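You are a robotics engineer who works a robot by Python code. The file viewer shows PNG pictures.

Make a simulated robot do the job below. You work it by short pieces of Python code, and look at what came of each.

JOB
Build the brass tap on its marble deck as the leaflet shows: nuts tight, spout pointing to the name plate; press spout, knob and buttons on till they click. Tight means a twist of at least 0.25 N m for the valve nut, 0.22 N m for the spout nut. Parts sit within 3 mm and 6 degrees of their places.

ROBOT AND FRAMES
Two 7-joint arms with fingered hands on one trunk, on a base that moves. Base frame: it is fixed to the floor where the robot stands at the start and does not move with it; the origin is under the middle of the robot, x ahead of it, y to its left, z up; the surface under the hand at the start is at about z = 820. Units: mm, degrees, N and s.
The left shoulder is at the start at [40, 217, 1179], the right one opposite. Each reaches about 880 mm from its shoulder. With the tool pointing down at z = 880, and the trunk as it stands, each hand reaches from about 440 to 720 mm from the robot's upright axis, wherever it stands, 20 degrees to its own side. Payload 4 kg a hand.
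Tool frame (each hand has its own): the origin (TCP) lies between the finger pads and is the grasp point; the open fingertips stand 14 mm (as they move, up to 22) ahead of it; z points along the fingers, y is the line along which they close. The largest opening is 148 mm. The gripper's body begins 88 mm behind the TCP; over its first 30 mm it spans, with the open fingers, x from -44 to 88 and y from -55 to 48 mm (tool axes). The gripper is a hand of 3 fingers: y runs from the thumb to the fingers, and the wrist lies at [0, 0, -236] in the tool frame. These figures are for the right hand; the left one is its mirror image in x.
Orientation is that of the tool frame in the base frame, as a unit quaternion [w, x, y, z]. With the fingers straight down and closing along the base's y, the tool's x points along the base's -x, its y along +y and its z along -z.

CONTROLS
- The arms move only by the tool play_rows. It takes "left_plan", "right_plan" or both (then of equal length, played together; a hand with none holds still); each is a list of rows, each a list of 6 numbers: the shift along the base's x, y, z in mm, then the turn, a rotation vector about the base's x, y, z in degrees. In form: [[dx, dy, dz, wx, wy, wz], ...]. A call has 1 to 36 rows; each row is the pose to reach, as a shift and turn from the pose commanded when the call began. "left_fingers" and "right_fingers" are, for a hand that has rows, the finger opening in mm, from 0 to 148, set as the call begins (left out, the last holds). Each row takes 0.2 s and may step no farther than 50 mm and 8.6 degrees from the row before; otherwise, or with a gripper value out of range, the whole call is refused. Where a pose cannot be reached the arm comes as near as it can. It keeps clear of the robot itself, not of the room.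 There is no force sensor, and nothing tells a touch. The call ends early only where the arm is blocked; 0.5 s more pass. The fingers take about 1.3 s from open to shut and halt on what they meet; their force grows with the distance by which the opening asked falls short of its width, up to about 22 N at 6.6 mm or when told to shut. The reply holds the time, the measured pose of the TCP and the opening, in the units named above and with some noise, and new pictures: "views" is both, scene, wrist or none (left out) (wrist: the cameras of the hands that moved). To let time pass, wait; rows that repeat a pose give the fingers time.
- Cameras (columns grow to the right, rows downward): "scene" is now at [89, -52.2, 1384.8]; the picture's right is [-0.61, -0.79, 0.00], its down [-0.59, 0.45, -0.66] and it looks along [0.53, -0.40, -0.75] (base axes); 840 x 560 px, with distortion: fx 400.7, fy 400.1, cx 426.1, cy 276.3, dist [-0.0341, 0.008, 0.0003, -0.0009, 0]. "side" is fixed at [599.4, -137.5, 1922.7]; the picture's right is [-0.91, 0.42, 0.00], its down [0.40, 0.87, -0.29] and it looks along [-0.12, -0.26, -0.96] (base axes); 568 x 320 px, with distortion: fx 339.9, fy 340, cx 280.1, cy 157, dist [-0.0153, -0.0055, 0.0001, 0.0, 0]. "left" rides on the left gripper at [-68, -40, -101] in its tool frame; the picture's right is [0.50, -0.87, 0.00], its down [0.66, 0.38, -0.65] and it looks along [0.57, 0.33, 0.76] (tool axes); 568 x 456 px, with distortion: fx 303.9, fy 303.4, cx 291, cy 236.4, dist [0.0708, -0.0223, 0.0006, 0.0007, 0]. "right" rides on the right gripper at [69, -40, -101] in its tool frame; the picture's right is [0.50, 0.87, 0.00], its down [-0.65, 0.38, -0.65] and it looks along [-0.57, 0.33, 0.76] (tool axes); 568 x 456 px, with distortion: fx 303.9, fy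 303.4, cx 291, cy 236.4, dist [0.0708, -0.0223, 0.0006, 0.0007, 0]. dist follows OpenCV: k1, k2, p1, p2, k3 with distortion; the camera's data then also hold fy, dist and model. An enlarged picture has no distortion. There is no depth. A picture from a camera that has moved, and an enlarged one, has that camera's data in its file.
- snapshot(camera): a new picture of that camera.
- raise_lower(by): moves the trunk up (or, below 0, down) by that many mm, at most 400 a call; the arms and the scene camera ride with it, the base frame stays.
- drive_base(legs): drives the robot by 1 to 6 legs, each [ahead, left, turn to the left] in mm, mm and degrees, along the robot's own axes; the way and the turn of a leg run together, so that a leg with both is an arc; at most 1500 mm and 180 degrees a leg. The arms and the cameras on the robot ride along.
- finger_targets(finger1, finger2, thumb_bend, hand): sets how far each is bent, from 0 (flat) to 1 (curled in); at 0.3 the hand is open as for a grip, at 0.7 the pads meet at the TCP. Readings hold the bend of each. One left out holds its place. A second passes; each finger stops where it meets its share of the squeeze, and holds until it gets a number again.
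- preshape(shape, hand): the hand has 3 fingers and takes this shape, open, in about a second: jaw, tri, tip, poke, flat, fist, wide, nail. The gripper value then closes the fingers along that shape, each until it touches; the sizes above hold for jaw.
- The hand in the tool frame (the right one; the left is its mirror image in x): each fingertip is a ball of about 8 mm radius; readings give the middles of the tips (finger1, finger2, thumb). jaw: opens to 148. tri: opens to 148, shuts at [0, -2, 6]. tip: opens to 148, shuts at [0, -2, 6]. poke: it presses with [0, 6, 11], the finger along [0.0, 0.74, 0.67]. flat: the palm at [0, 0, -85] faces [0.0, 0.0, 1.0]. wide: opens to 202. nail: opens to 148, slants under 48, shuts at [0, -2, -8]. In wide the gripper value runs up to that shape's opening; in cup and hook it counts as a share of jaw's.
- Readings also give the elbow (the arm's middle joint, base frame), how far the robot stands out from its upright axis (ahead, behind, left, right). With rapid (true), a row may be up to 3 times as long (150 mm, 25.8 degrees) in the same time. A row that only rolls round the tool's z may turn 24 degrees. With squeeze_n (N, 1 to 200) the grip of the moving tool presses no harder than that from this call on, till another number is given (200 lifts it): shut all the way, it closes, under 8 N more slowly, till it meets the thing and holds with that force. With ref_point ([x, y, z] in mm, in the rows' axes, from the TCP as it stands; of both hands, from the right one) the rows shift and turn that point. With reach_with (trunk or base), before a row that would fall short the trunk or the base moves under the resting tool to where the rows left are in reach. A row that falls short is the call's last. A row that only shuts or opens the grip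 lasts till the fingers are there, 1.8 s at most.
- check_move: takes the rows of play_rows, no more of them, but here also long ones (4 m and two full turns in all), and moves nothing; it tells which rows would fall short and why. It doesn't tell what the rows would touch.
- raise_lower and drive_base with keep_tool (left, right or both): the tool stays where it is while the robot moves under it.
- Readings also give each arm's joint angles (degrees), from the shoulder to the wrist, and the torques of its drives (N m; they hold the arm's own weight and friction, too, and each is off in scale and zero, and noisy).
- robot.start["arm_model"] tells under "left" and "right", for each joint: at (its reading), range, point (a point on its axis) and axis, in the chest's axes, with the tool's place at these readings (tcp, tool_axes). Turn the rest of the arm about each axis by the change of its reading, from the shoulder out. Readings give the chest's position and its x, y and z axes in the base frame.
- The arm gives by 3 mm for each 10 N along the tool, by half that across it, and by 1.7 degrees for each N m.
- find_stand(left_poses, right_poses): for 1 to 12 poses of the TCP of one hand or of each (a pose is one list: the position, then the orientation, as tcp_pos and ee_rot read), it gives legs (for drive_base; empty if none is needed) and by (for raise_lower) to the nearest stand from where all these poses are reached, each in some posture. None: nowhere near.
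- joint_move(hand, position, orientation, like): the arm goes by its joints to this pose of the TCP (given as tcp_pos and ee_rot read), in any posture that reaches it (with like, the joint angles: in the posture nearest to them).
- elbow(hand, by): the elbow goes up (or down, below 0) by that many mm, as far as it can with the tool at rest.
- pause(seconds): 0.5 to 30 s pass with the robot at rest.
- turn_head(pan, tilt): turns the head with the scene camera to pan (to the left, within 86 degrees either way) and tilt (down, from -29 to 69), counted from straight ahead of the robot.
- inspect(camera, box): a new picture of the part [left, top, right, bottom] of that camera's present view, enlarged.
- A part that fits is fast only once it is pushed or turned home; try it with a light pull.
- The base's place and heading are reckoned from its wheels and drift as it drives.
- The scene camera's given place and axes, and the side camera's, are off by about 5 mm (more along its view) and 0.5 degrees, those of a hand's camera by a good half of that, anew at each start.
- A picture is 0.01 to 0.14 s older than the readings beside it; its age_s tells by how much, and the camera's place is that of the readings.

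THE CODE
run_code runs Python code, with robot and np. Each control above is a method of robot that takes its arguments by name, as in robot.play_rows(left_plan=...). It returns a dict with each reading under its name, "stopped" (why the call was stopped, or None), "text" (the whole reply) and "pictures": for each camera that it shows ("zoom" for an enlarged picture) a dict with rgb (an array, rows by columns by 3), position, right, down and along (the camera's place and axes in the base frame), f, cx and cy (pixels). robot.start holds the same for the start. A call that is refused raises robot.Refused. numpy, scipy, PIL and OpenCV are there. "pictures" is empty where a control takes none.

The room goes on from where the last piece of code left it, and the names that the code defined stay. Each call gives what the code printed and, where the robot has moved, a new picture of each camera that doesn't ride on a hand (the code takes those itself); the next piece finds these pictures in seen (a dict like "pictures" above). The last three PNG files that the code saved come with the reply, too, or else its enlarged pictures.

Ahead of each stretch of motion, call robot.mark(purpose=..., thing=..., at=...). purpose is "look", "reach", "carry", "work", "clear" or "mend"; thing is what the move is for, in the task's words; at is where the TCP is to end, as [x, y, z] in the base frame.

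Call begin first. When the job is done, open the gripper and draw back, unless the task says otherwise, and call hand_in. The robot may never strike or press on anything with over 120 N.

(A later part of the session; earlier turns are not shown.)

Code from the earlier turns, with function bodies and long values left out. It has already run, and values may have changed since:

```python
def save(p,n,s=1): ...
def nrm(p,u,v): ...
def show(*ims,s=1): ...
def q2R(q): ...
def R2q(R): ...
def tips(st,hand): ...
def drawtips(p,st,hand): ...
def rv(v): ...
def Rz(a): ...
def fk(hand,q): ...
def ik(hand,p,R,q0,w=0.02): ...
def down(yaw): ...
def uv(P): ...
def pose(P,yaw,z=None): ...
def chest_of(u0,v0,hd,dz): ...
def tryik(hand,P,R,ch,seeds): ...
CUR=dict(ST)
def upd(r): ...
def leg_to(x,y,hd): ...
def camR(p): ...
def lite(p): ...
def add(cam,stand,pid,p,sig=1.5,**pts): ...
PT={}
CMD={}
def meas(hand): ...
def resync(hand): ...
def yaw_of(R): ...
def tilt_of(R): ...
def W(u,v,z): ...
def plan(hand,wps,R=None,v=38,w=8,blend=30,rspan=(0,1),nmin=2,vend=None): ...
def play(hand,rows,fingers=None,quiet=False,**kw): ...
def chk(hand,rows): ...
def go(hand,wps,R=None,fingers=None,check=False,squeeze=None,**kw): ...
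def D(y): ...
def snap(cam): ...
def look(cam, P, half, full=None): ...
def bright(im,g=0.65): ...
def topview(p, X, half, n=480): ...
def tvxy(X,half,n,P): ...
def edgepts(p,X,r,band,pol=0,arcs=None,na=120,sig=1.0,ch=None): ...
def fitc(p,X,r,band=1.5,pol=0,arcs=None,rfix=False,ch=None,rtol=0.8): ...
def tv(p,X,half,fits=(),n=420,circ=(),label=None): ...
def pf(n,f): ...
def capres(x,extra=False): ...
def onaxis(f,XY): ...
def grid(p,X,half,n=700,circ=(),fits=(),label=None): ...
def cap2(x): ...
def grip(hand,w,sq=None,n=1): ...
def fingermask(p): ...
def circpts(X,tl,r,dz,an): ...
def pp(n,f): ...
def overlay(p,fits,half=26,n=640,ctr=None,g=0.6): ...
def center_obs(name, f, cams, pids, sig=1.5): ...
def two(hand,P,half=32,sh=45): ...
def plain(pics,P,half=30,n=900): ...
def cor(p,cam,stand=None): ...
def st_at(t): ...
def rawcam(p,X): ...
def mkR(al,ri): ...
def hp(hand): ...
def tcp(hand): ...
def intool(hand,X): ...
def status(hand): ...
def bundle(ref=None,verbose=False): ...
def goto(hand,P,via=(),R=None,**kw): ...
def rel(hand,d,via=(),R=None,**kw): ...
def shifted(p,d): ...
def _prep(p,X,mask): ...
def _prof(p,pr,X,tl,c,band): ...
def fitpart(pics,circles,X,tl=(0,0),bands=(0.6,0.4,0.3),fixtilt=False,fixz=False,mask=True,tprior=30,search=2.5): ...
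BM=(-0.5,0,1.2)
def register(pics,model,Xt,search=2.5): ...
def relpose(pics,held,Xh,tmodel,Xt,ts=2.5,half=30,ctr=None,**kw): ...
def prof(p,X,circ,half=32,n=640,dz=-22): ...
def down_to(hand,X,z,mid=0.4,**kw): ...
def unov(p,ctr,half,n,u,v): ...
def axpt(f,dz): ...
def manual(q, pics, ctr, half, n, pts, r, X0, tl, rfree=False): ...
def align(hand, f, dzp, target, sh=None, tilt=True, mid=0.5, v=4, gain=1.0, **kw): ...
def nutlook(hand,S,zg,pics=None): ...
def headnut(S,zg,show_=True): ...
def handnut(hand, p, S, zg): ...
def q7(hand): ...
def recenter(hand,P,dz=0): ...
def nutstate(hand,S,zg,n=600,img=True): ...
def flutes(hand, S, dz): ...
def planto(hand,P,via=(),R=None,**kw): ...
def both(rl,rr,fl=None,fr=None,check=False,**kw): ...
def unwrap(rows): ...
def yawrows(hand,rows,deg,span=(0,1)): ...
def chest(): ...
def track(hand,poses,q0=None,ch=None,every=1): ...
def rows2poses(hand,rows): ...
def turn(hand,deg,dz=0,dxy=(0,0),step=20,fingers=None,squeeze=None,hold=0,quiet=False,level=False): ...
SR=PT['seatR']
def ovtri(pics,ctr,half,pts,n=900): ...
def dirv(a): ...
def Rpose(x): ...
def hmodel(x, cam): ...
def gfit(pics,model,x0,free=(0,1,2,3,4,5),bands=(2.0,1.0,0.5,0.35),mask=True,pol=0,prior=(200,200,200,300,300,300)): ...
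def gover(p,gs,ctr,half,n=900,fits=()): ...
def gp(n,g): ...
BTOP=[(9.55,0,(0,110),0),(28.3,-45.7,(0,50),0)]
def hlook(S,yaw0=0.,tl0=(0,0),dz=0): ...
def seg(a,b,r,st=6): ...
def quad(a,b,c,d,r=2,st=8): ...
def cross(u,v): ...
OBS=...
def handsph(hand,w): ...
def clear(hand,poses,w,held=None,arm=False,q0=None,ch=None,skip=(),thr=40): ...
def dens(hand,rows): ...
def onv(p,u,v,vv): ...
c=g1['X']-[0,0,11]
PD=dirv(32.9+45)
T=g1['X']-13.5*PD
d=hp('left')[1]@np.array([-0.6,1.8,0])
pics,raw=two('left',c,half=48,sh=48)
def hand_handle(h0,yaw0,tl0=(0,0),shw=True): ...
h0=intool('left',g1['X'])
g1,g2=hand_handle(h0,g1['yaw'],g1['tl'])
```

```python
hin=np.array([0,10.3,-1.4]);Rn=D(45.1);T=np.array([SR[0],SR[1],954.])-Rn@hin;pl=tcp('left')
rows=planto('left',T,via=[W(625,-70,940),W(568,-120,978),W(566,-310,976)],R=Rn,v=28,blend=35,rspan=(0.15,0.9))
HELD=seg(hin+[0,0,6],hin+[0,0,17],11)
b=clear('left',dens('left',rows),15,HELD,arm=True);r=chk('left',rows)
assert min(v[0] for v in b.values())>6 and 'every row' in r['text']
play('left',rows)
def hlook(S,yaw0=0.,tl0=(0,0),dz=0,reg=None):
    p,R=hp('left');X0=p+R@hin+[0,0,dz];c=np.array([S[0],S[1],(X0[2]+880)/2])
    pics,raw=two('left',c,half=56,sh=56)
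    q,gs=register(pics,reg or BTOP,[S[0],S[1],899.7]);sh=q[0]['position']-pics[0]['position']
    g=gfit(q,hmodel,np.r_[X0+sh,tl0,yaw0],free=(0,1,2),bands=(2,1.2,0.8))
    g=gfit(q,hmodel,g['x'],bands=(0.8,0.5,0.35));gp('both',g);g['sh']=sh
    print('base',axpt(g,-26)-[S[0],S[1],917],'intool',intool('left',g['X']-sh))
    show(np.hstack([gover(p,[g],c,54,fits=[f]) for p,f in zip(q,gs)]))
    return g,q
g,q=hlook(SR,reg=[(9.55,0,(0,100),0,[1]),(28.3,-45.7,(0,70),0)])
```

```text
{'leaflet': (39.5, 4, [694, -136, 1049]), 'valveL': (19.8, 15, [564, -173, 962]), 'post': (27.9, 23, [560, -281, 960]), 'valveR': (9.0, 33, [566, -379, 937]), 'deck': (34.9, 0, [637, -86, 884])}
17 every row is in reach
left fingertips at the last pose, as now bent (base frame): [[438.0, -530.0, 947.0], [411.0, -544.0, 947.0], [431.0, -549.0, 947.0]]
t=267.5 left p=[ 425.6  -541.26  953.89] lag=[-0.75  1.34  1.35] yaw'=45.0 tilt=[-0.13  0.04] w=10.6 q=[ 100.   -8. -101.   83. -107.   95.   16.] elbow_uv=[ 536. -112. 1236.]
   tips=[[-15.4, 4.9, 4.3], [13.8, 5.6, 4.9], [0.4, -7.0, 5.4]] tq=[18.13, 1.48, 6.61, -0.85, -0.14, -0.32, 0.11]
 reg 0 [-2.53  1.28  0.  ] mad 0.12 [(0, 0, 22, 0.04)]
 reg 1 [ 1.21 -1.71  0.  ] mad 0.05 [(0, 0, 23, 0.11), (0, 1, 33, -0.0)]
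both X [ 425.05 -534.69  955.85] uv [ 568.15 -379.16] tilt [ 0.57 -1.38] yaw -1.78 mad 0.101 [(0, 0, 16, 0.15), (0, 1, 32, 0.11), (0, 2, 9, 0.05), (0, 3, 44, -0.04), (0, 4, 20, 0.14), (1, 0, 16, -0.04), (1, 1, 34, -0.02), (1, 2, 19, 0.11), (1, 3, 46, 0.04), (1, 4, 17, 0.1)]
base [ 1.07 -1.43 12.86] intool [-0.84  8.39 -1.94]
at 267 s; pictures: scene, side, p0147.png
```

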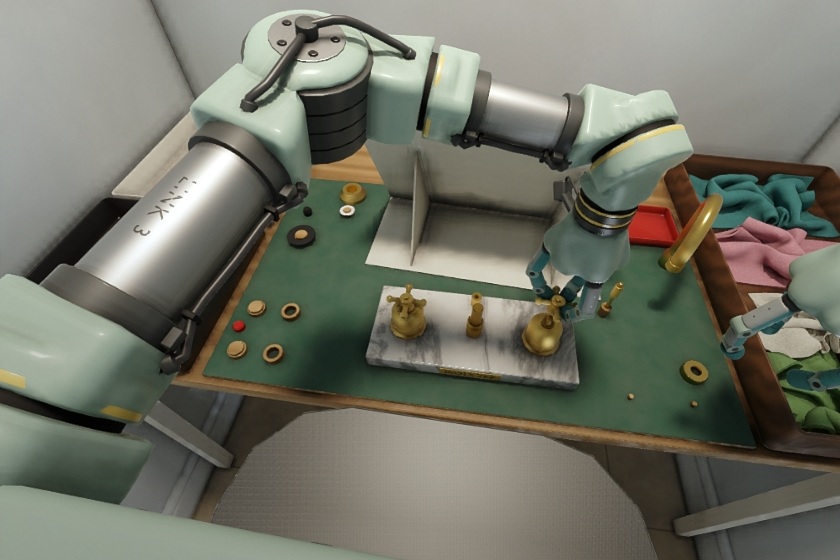

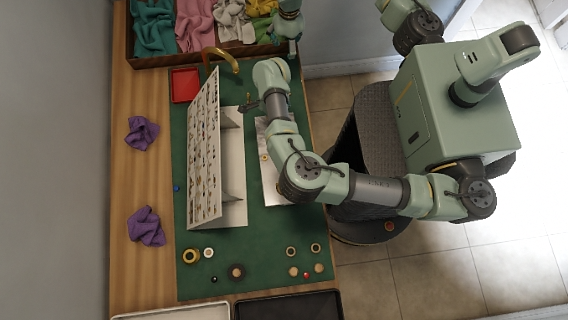

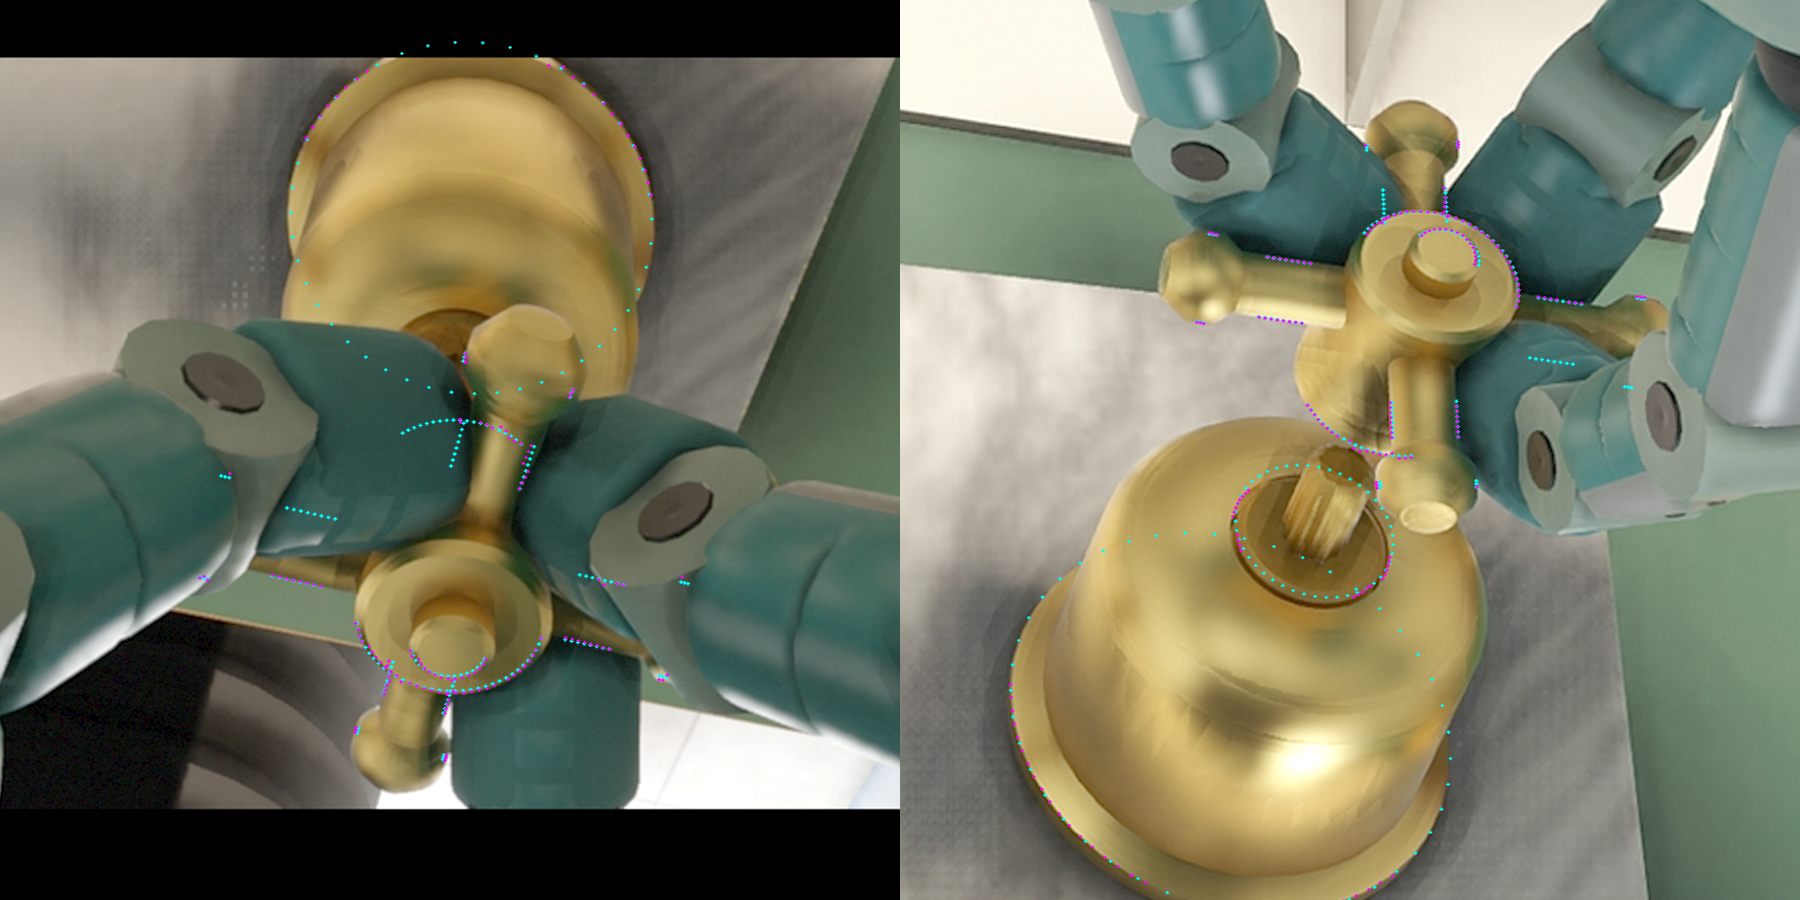

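```python
def hlook(S,yaw0=0.,tl0=(0,0),dz=0,reg=None):
    p,R=hp('left');X0=p+R@hin+[0,0,dz];c=np.array([S[0],S[1],(X0[2]+860)/2])
    pics,raw=two('left',c,half=66,sh=56)
    q,gs=register(pics,reg or BTOP,[S[0],S[1],899.7]);sh=q[0]['position']-pics[0]['position']
    g=gfit(q,hmodel,np.r_[X0+sh,tl0,yaw0],free=(0,1,2),bands=(2,1.2,0.8))
    g=gfit(q,hmodel,g['x'],bands=(0.8,0.5,0.35));gp('both',g);g['sh']=sh
    print('base',axpt(g,-26)-[S[0],S[1],917],'intool',intool('left',g['X']-sh))
    show(np.hstack([gover(p,[g],c,54,fits=[f]) for p,f in zip(q,gs)]))
    return g,q
hin=np.array([-0.5,8.8,-1.8])
RB=[(9.55,0,(0,130),0,[1]),(9.55,0,(-10,30),0,[0]),(28.3,-45.7,(0,55),0,[0])]
g,q=hlook(SR,yaw0=-1.5,reg=RB)
f=fitpart(q[1:],[(4.0,-1.0,(180,80),0),(8.9,-16.7,(0,120),0)],[SR[0],SR[1],917.],fixtilt=True,fixz=True,search=1.0);pp('stem',f);print(f['X']-SR)
show(overlay(q[1],[f],ctr=np.array([SR[0],SR[1],912.]),half=22,n=900))
```

```text
reg 0 [-2.55  1.31  0.  ] mad 0.07 [(0, 0, 9, 0.07), (0, 1, 22, -0.08)]
 reg 1 [-0.21 -0.62  0.  ] mad 0.00 [(0, 0, 65, 0.0)]
both X [ 425.74 -535.09  956.93] uv [ 568.93 -379.33] tilt [-0.17 -1.03] yaw -1.75 mad 0.090 [(0, 0, 16, -0.0), (0, 1, 34, 0.04), (0, 2, 11, 0.06), (0, 3, 46, -0.03), (0, 4, 19, 0.23), (1, 0, 16, 0.01), (1, 1, 34, -0.02), (1, 2, 20, 0.04), (1, 3, 45, 0.04), (1, 4, 18, 0.1)]
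base [ 2.1  -1.99 13.93] intool [-1.26  7.76 -3.03]
stem X [ 422.7  -532.24  917.  ] uv [ 565.17 -377.55] tilt [0. 0.] mad 0.150 [(0, 0, 20, 0.14), (0, 1, 47, 0.09)]
[-1.01  0.39 35.74]
at 267 s; pictures: p0148.png, p0149.png
```

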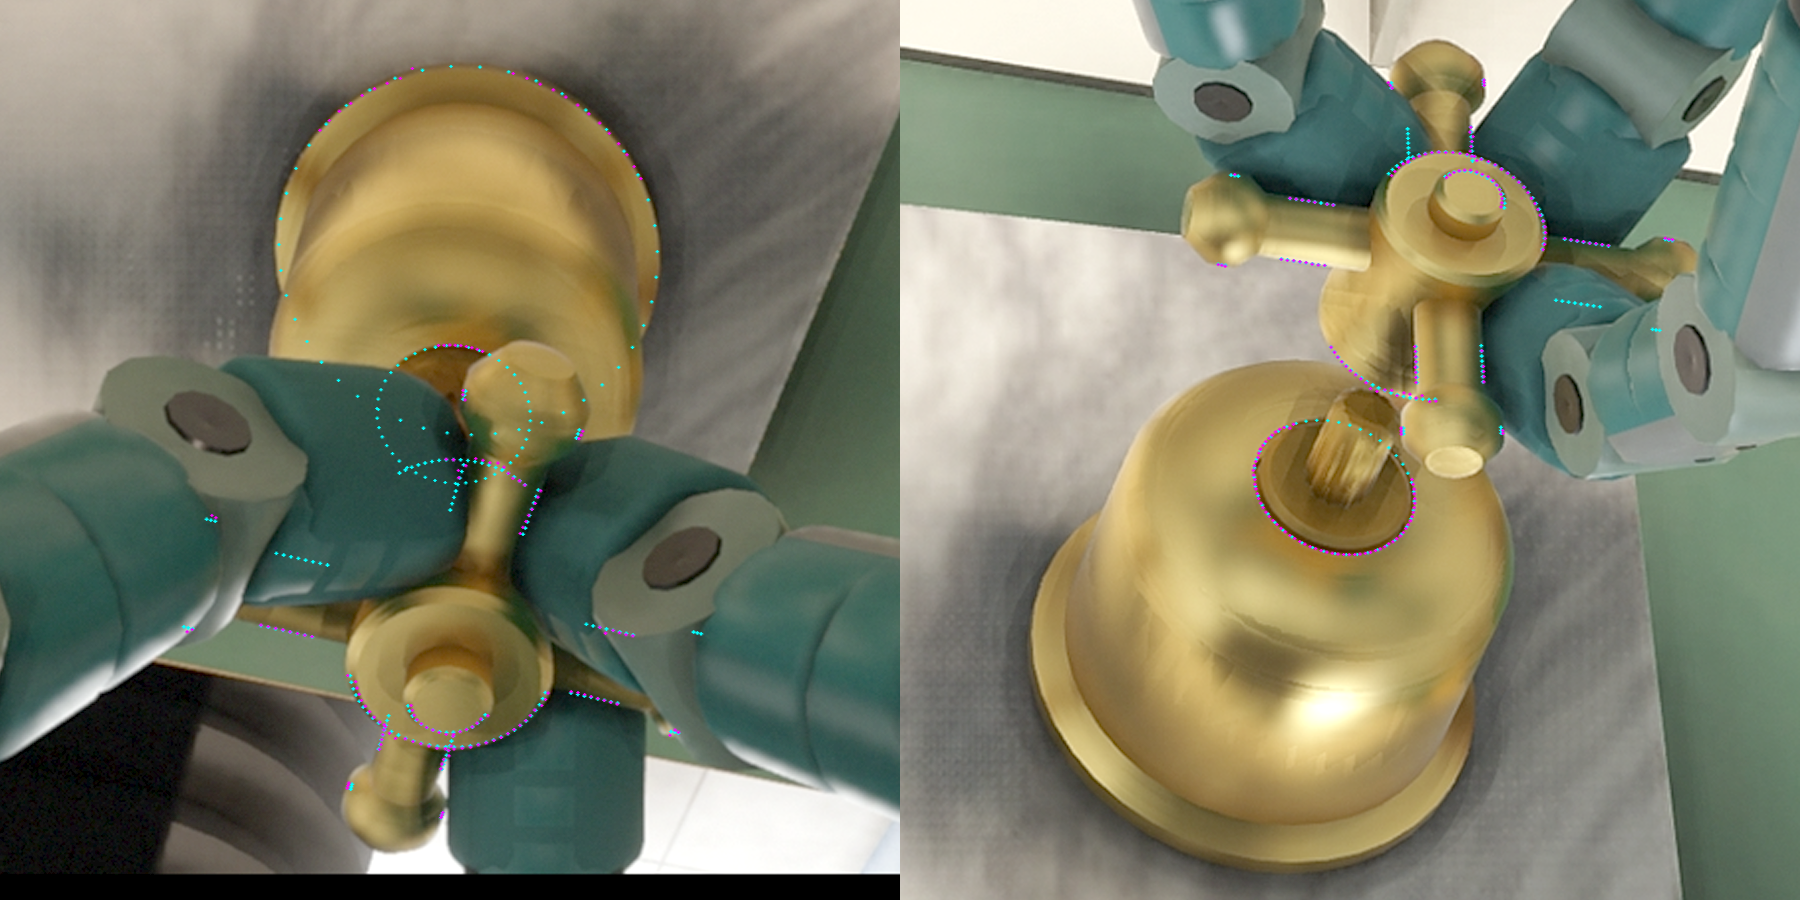

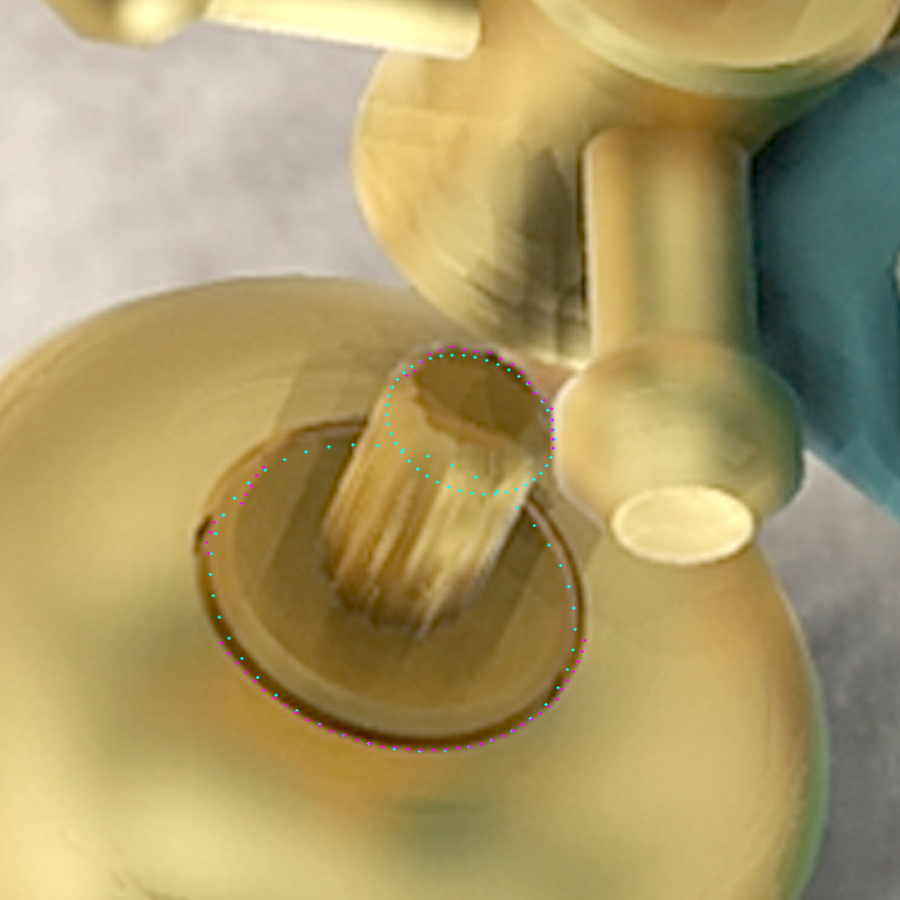

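```python
def align2(hand,f,dzp,target,dyaw=0,mid=0.5,v=4,gain=1.0,**kw):
    piv=axpt(f,dzp);p=tcp(hand)+f.get('sh',0)
    Rw=Rz(dyaw)@rv(np.radians([f['tl'][1],-f['tl'][0],0])*gain)
    d=np.array(target)-piv+(Rw-np.eye(3))@(p-piv);print('align shift',d)
    return rel(hand,d,via=[[d[0],d[1],d[2]*mid]],R=Rw@CMD[hand][1],v=v,w=1.5,rspan=(0,max(mid,0.5)),blend=3,**kw)
STR=np.array([SR[0],SR[1],917.]);hin=intool('left',g['X']-g['sh'])
align2('left',g,-26,STR+[0,0,2.2],dyaw=1.9)
g,q=hlook(SR,reg=RB)
```

```text
align shift [ -1.78   2.49 -11.6 ]
t=268.9 left p=[ 426.49 -538.88  942.62] lag=[-0.47  1.24  1.05] yaw'=47.1 tilt=[-0.02 -1.01] w=10.6 q=[  98.   -7. -101.   85. -109.   93.   20.] elbow_uv=[ 536. -103. 1225.]
   tips=[[-15.3, 5.4, 4.0], [13.8, 5.6, 4.9], [0.4, -7.0, 5.4]] tq=[17.94, 1.15, 6.5, -0.34, -0.13, -0.31, 0.08]
 reg 0 [-1.75  0.58  0.  ] mad 0.06 [(0, 0, 13, 0.0), (0, 1, 27, -0.01)]
 reg 1 [-0.17 -0.59  0.  ] mad 0.01 [(0, 0, 45, 0.01)]
both X [ 425.06 -532.22  944.98] uv [ 567.41 -376.81] tilt [ 0.23 -0.  ] yaw 0.61 mad 0.086 [(0, 0, 16, -0.03), (0, 1, 30, 0.02), (0, 2, 9, -0.03), (0, 3, 47, -0.02), (0, 4, 19, -0.09), (1, 0, 16, -0.05), (1, 1, 34, -0.02), (1, 2, 20, -0.0), (1, 3, 46, 0.01), (1, 4, 20, 0.11)]
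base [1.24 0.41 1.98] intool [-0.75  7.83 -2.49]
at 269 s; pictures: scene, side, p0150.png
```

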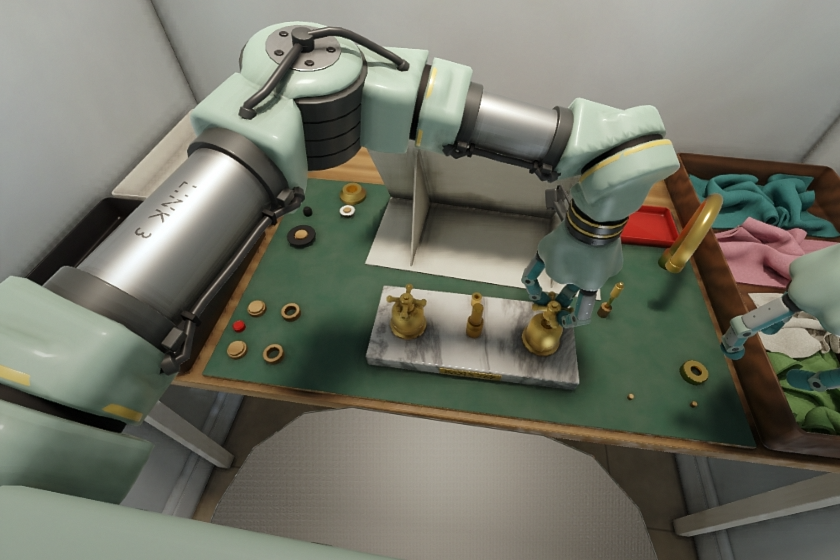

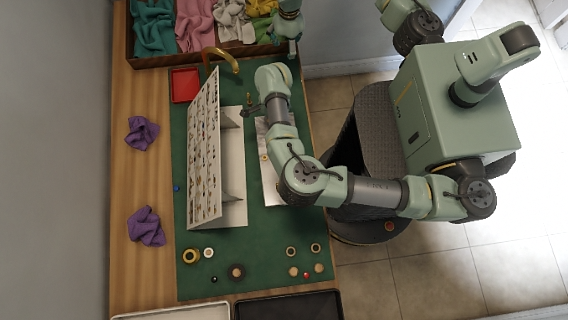

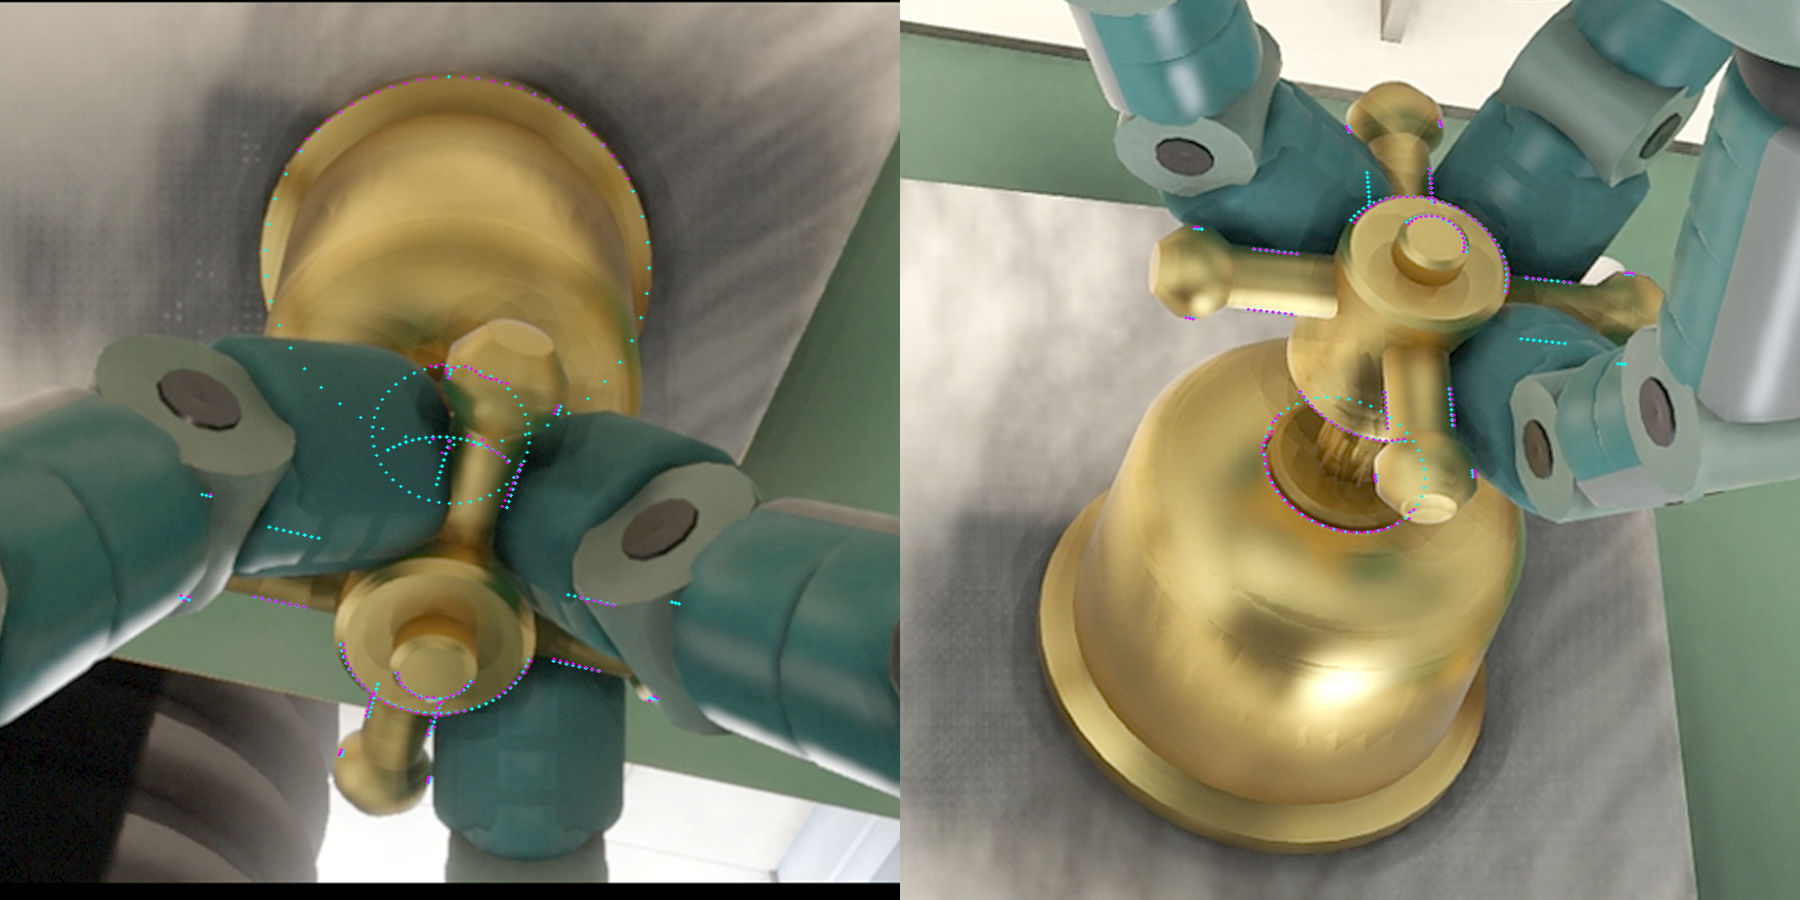

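```python
hin=intool('left',g['X']-g['sh'])
rel('left',[-1.25,-0.4,-7],via=[[-1.25,-0.4,-0.3]],v=1.5,blend=0.3)
g,q=hlook(SR,reg=[(9.55,0,(-10,70),0,[1]),(28.3,-45.7,(0,55),0,[0])])
```

```text
t=271.0 left p=[ 424.13 -538.22  935.4 ] lag=[1.48 1.44 1.25] yaw'=47.1 tilt=[ 0.06 -0.93] w=11.0 q=[  98.   -7. -101.   85. -110.   93.   20.] elbow_uv=[ 537. -104. 1218.]
   tips=[[-15.3, 5.4, 4.0], [14.3, 4.7, 5.7], [0.4, -7.0, 5.4]] tq=[18.02, 0.28, 6.56, -0.93, -0.08, -0.31, 0.03]
 reg 0 [-2.84  1.26  0.  ] mad 0.05 [(0, 0, 27, 0.0)]
 reg 1 [-0.18 -0.7   0.  ] mad 0.01 [(0, 0, 30, -0.0)]
both X [ 423.7  -532.47  938.08] uv [ 566.19 -377.46] tilt [-0.15 -0.18] yaw 2.47 mad 0.088 [(0, 0, 16, 0.01), (0, 1, 33, 0.05), (0, 2, 13, 0.12), (0, 3, 48, -0.01), (0, 4, 19, 0.04), (1, 0, 16, -0.03), (1, 1, 34, -0.03), (1, 2, 20, 0.04), (1, 3, 46, 0.06), (1, 4, 20, 0.09)]
base [ 0.05  0.24 -4.92] intool [-0.56  7.67 -2.8 ]
at 271 s; pictures: scene, side, p0151.png
```

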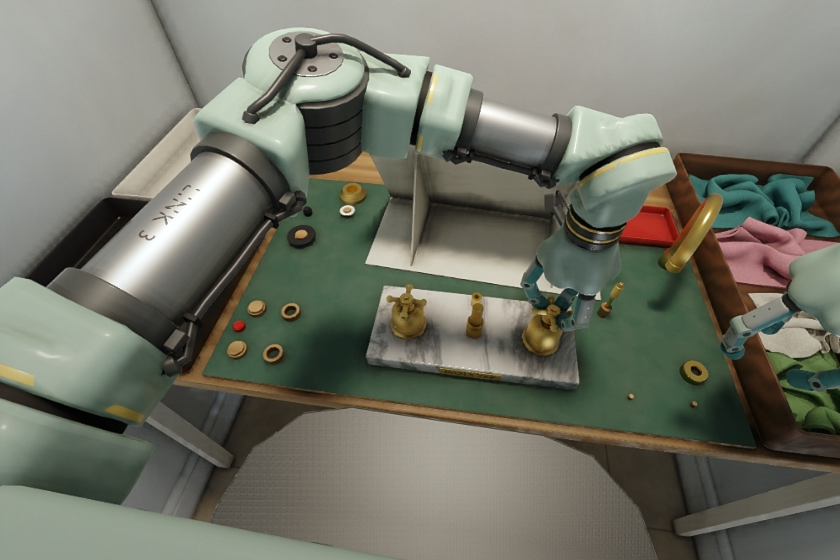

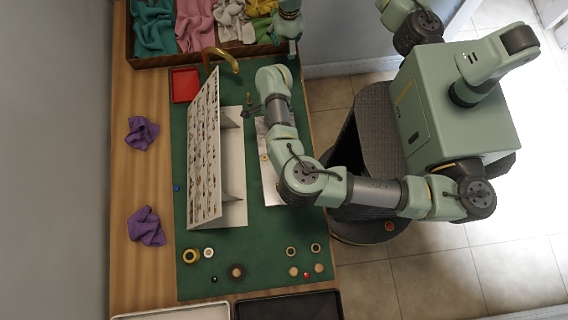

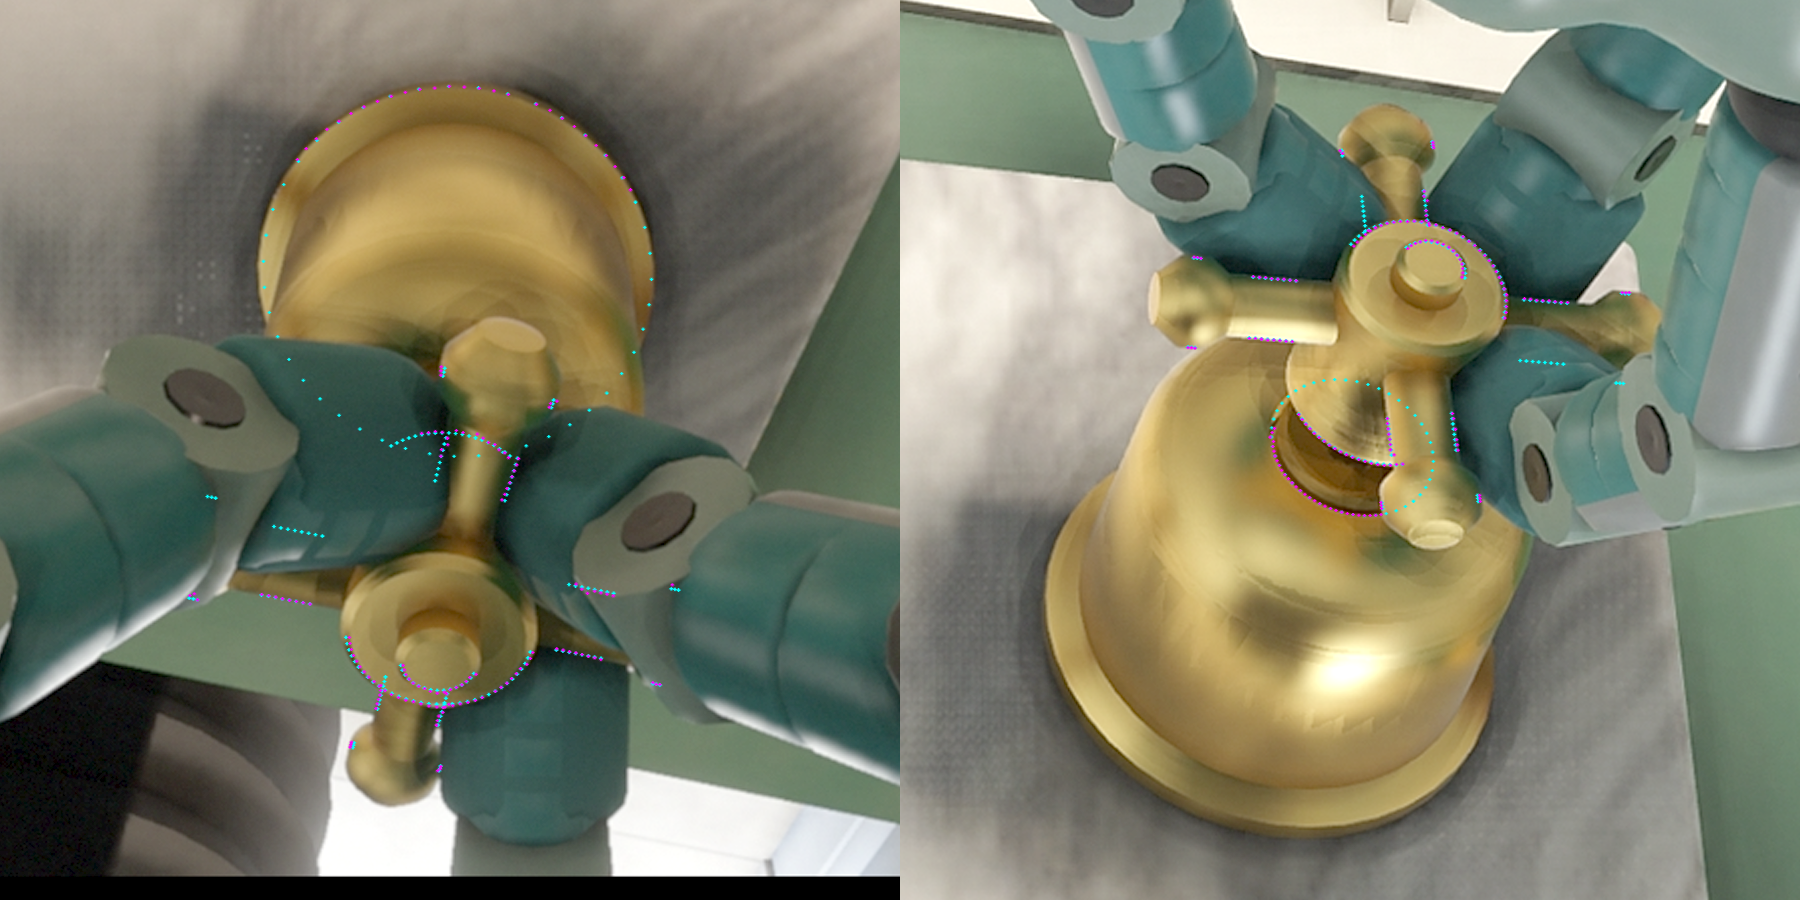

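```python
hin=intool('left',g['X']-g['sh']);p=tcp('left')+g['sh'];Rw=Rz(-2.0);d=(Rw-np.eye(3))@(p-g['X']);d[2]=-11.3
rel('left',d,R=Rw@CMD['left'][1],v=2.5)
g,q=hlook(SR,reg=[(28.3,-45.7,(0,70),BM,[1]),(28.3,-45.7,(0,55),0,[0])])
```

```text
t=273.0 left p=[ 424.79 -539.24  922.81] lag=[1.43 1.25 0.95] yaw'=45.0 tilt=[-0.2  -1.14] w=11.4 q=[  96.   -7. -102.   85. -110.   92.   19.] elbow_uv=[ 540. -105. 1215.]
   tips=[[-15.2, 5.0, 4.7], [14.3, 4.7, 5.7], [0.4, -7.0, 5.4]] tq=[17.76, 1.06, 6.2, -0.28, -0.04, -0.21, 0.06]
 reg 0 [-1.47  0.36  0.  ] mad 0.03 [(0, 0, 27, -0.02)]
 reg 1 [-0.48 -0.86  0.  ] mad 0.11 [(0, 0, 33, -0.0)]
both X [ 423.89 -532.41  926.55] uv [ 566.35 -377.34] tilt [-0.99  0.39] yaw -0.63 mad 0.078 [(0, 0, 15, 0.06), (0, 1, 31, 0.04), (0, 2, 9, 0.07), (0, 3, 47, -0.01), (0, 4, 18, 0.06), (1, 0, 16, -0.02), (1, 1, 34, -0.05), (1, 2, 18, -0.0), (1, 3, 47, 0.03), (1, 4, 19, 0.06)]
base [  0.62   0.05 -16.45] intool [-1.14  7.42 -3.88]
at 273 s; pictures: scene, side, p0152.png
```

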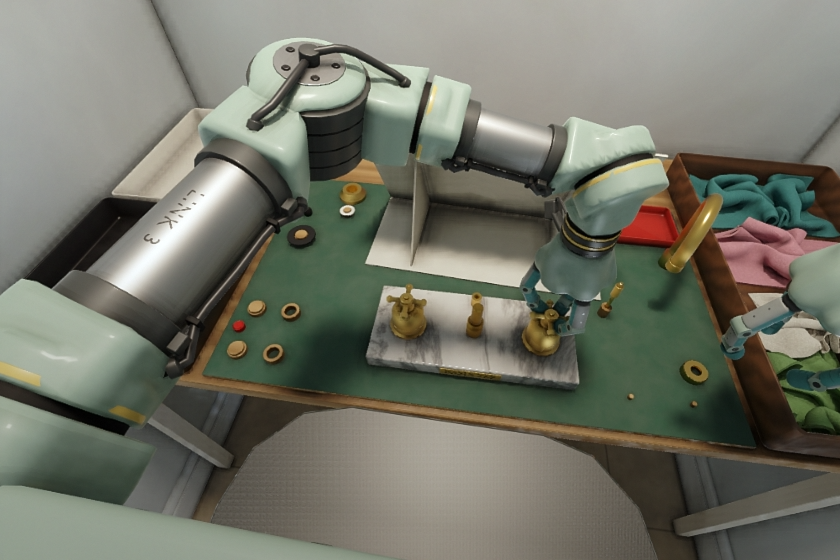

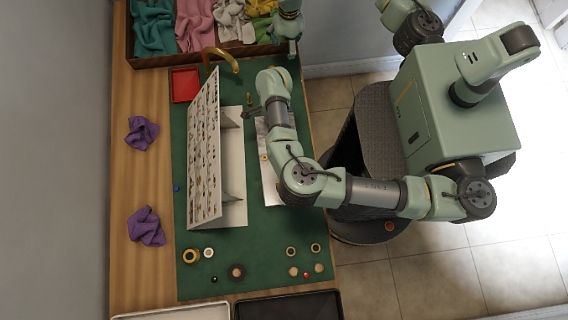

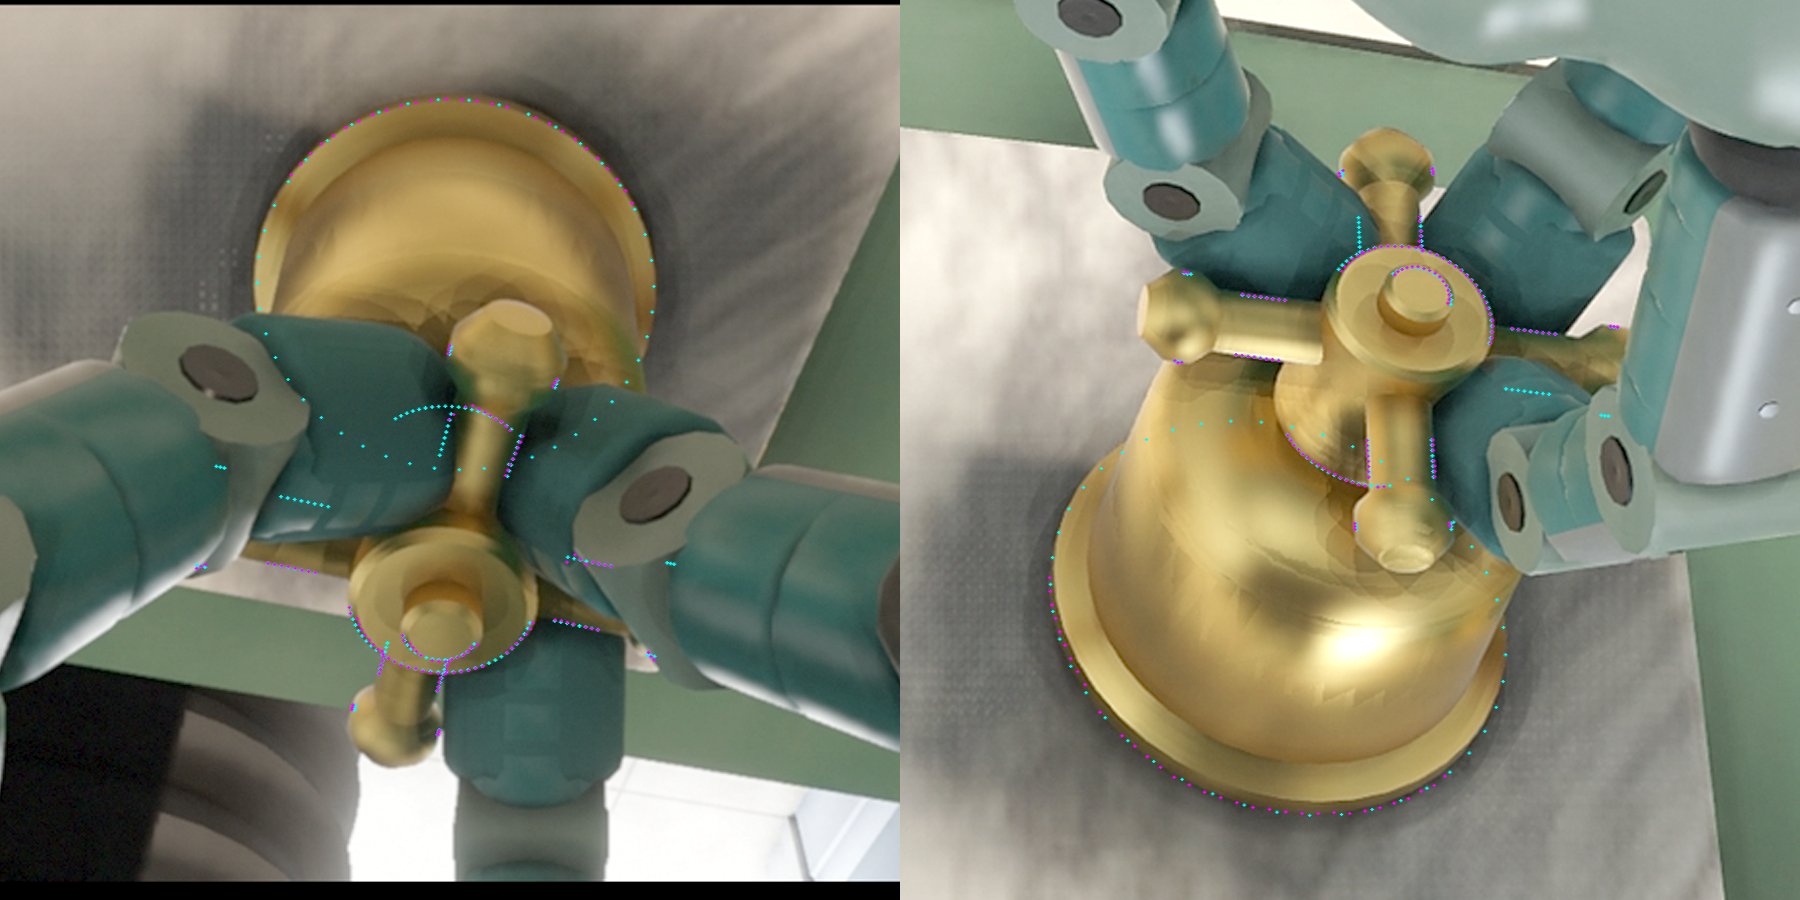

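```python
OBS['valveR']=cross(566.4,-377.6)
p,R=hp('left');sd_=R@np.array([-0.8,-5.8,0]);sd_[2]=0
RD_=PT['red'].copy();RD_[2]=880
off=CMD['left'][0]-(p+meas('left')[0])/2
c0=CMD['left'];CMD['left']=(c0[0]+sd_,c0[1])
r2=plan('left',[c0[0]+sd_+[0,0,58],W(556,-150,978)+off,W(536,60,950)+off,RD_+off+[0,0,35],RD_+off],R=D(0),v=38,blend=22,rspan=(0.12,0.9));CMD['left']=c0
r2[:,:3]+=sd_
rows=np.r_[[np.r_[sd_,0,0,0]]*3,[np.r_[sd_+[0,0,5],0,0,0]],r2]
print(np.array([uv(P).round() for P,R in rows2poses('left',rows)]).astype(int).tolist())
b=clear('left',dens('left',rows)[12:],28,arm=True);r=chk('left',rows)
```

```text
[[575, -389, 922], [575, -389, 922], [575, -389, 922], [575, -389, 927], [575, -389, 937], [575, -388, 966], [573, -357, 980], [570, -321, 979], [567, -284, 979], [564, -247, 979], [561, -211, 978], [558, -174, 978], [555, -138, 976], [552, -101, 971], [548, -65, 966], [545, -29, 961], [542, 8, 956], [538, 44, 951], [536, 76, 935], [536, 96, 911], [536, 99, 890], [536, 99, 880]]
{'blacktray': (22.0, 31, [566, 116, 880]), 'valveL': (25.9, 12, [568, -181, 967]), 'post': (37.5, 4, [578, -277, 969]), 'valveR': (25.3, 0, [548, -379, 963])}
22 every row is in reach
left fingertips at the last pose, as now bent (base frame): [[556.0, -70.0, 876.0], [527.0, -61.0, 875.0], [538.0, -77.0, 875.0]]
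at 273 s; pictures: scene, side
```

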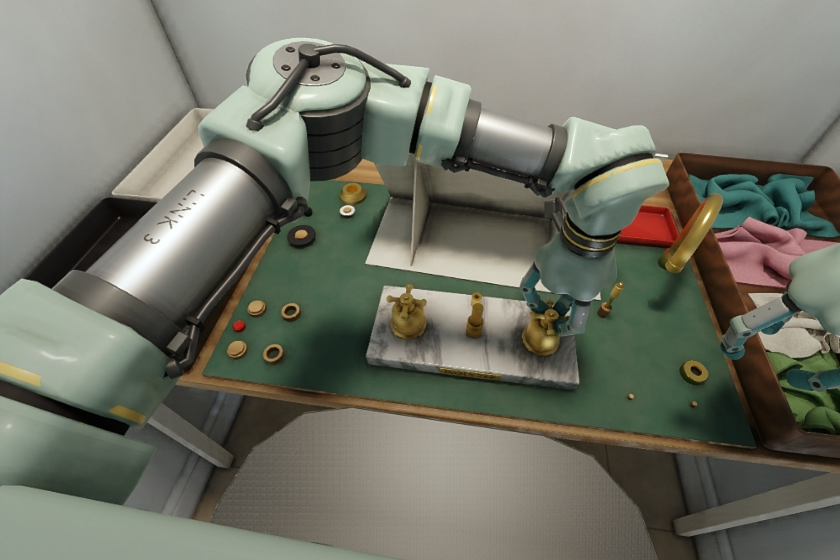

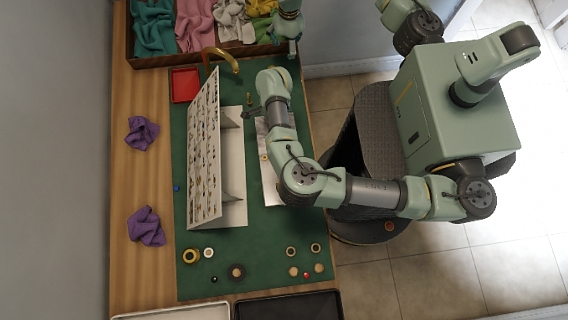

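```python
robot.mark(purpose='clear',thing='cross handle',at=[float(p[0]+sd_[0]),float(p[1]+sd_[1]),978.])
zs=[0,0,0,2,6,14,26,40,50,55]
play('left',[np.r_[sd_+[0,0,z],0,0,0] for z in zs],28)
def seehandle(S,hand=None):
    c2=np.array([S[0],S[1],900.]);pics=[cor(look('scene',c2,60),'scene')]
    if hand: pics=[cor(look(hand,c2,60),hand)]+pics
    q,gs=register(pics,[(28.3,-45.7,(0,60),BM)],[S[0],S[1],899.7])
    g4=gfit(q,hmodel,np.r_[S[0],S[1],926.5,0,0,0.3],free=(0,1,2,5) if hand else (0,1,5));gp('handle',g4)
    show(np.hstack([gover(p_,[g4],c2,50,n=900,fits=[f_]) for p_,f_ in zip(q,gs)]));return g4
g4=seehandle(SR,'left')
```

```text
t=275.6 left p=[ 426.88 -544.21  978.6 ] lag=[0.26 0.74 1.55] yaw'=45.0 tilt=[-0.26 -1.13] w=27.1 q=[ 102.   -7.  -99.   83. -106.   96.   15.] elbow_uv=[ 534. -104. 1249.]
   tips=[[-19.8, 10.4, 5.5], [18.4, 11.0, 6.0], [-0.7, -21.6, 6.1]] tq=[18.75, 1.11, 6.31, -1.4, -0.02, -0.22, 0.03]
 reg 0 [-1.75 -0.19  0.  ] mad 0.09 [(0, 0, 29, 0.02)]
 reg 1 [-0.47 -0.89  0.  ] mad 0.11 [(0, 0, 28, -0.01)]
handle X [ 423.9  -532.6   927.02] uv [ 566.42 -377.52] tilt [0. 0.] yaw 0.85 mad 0.111 [(0, 0, 16, 0.07), (0, 1, 23, -0.11), (0, 2, 10, -0.03), (0, 3, 55, 0.02), (0, 4, 18, 0.06), (1, 0, 16, -0.06), (1, 1, 34, -0.04), (1, 2, 19, -0.1), (1, 3, 64, 0.06), (1, 4, 23, 0.12)]
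at 276 s; pictures: scene, side, p0153.png
```

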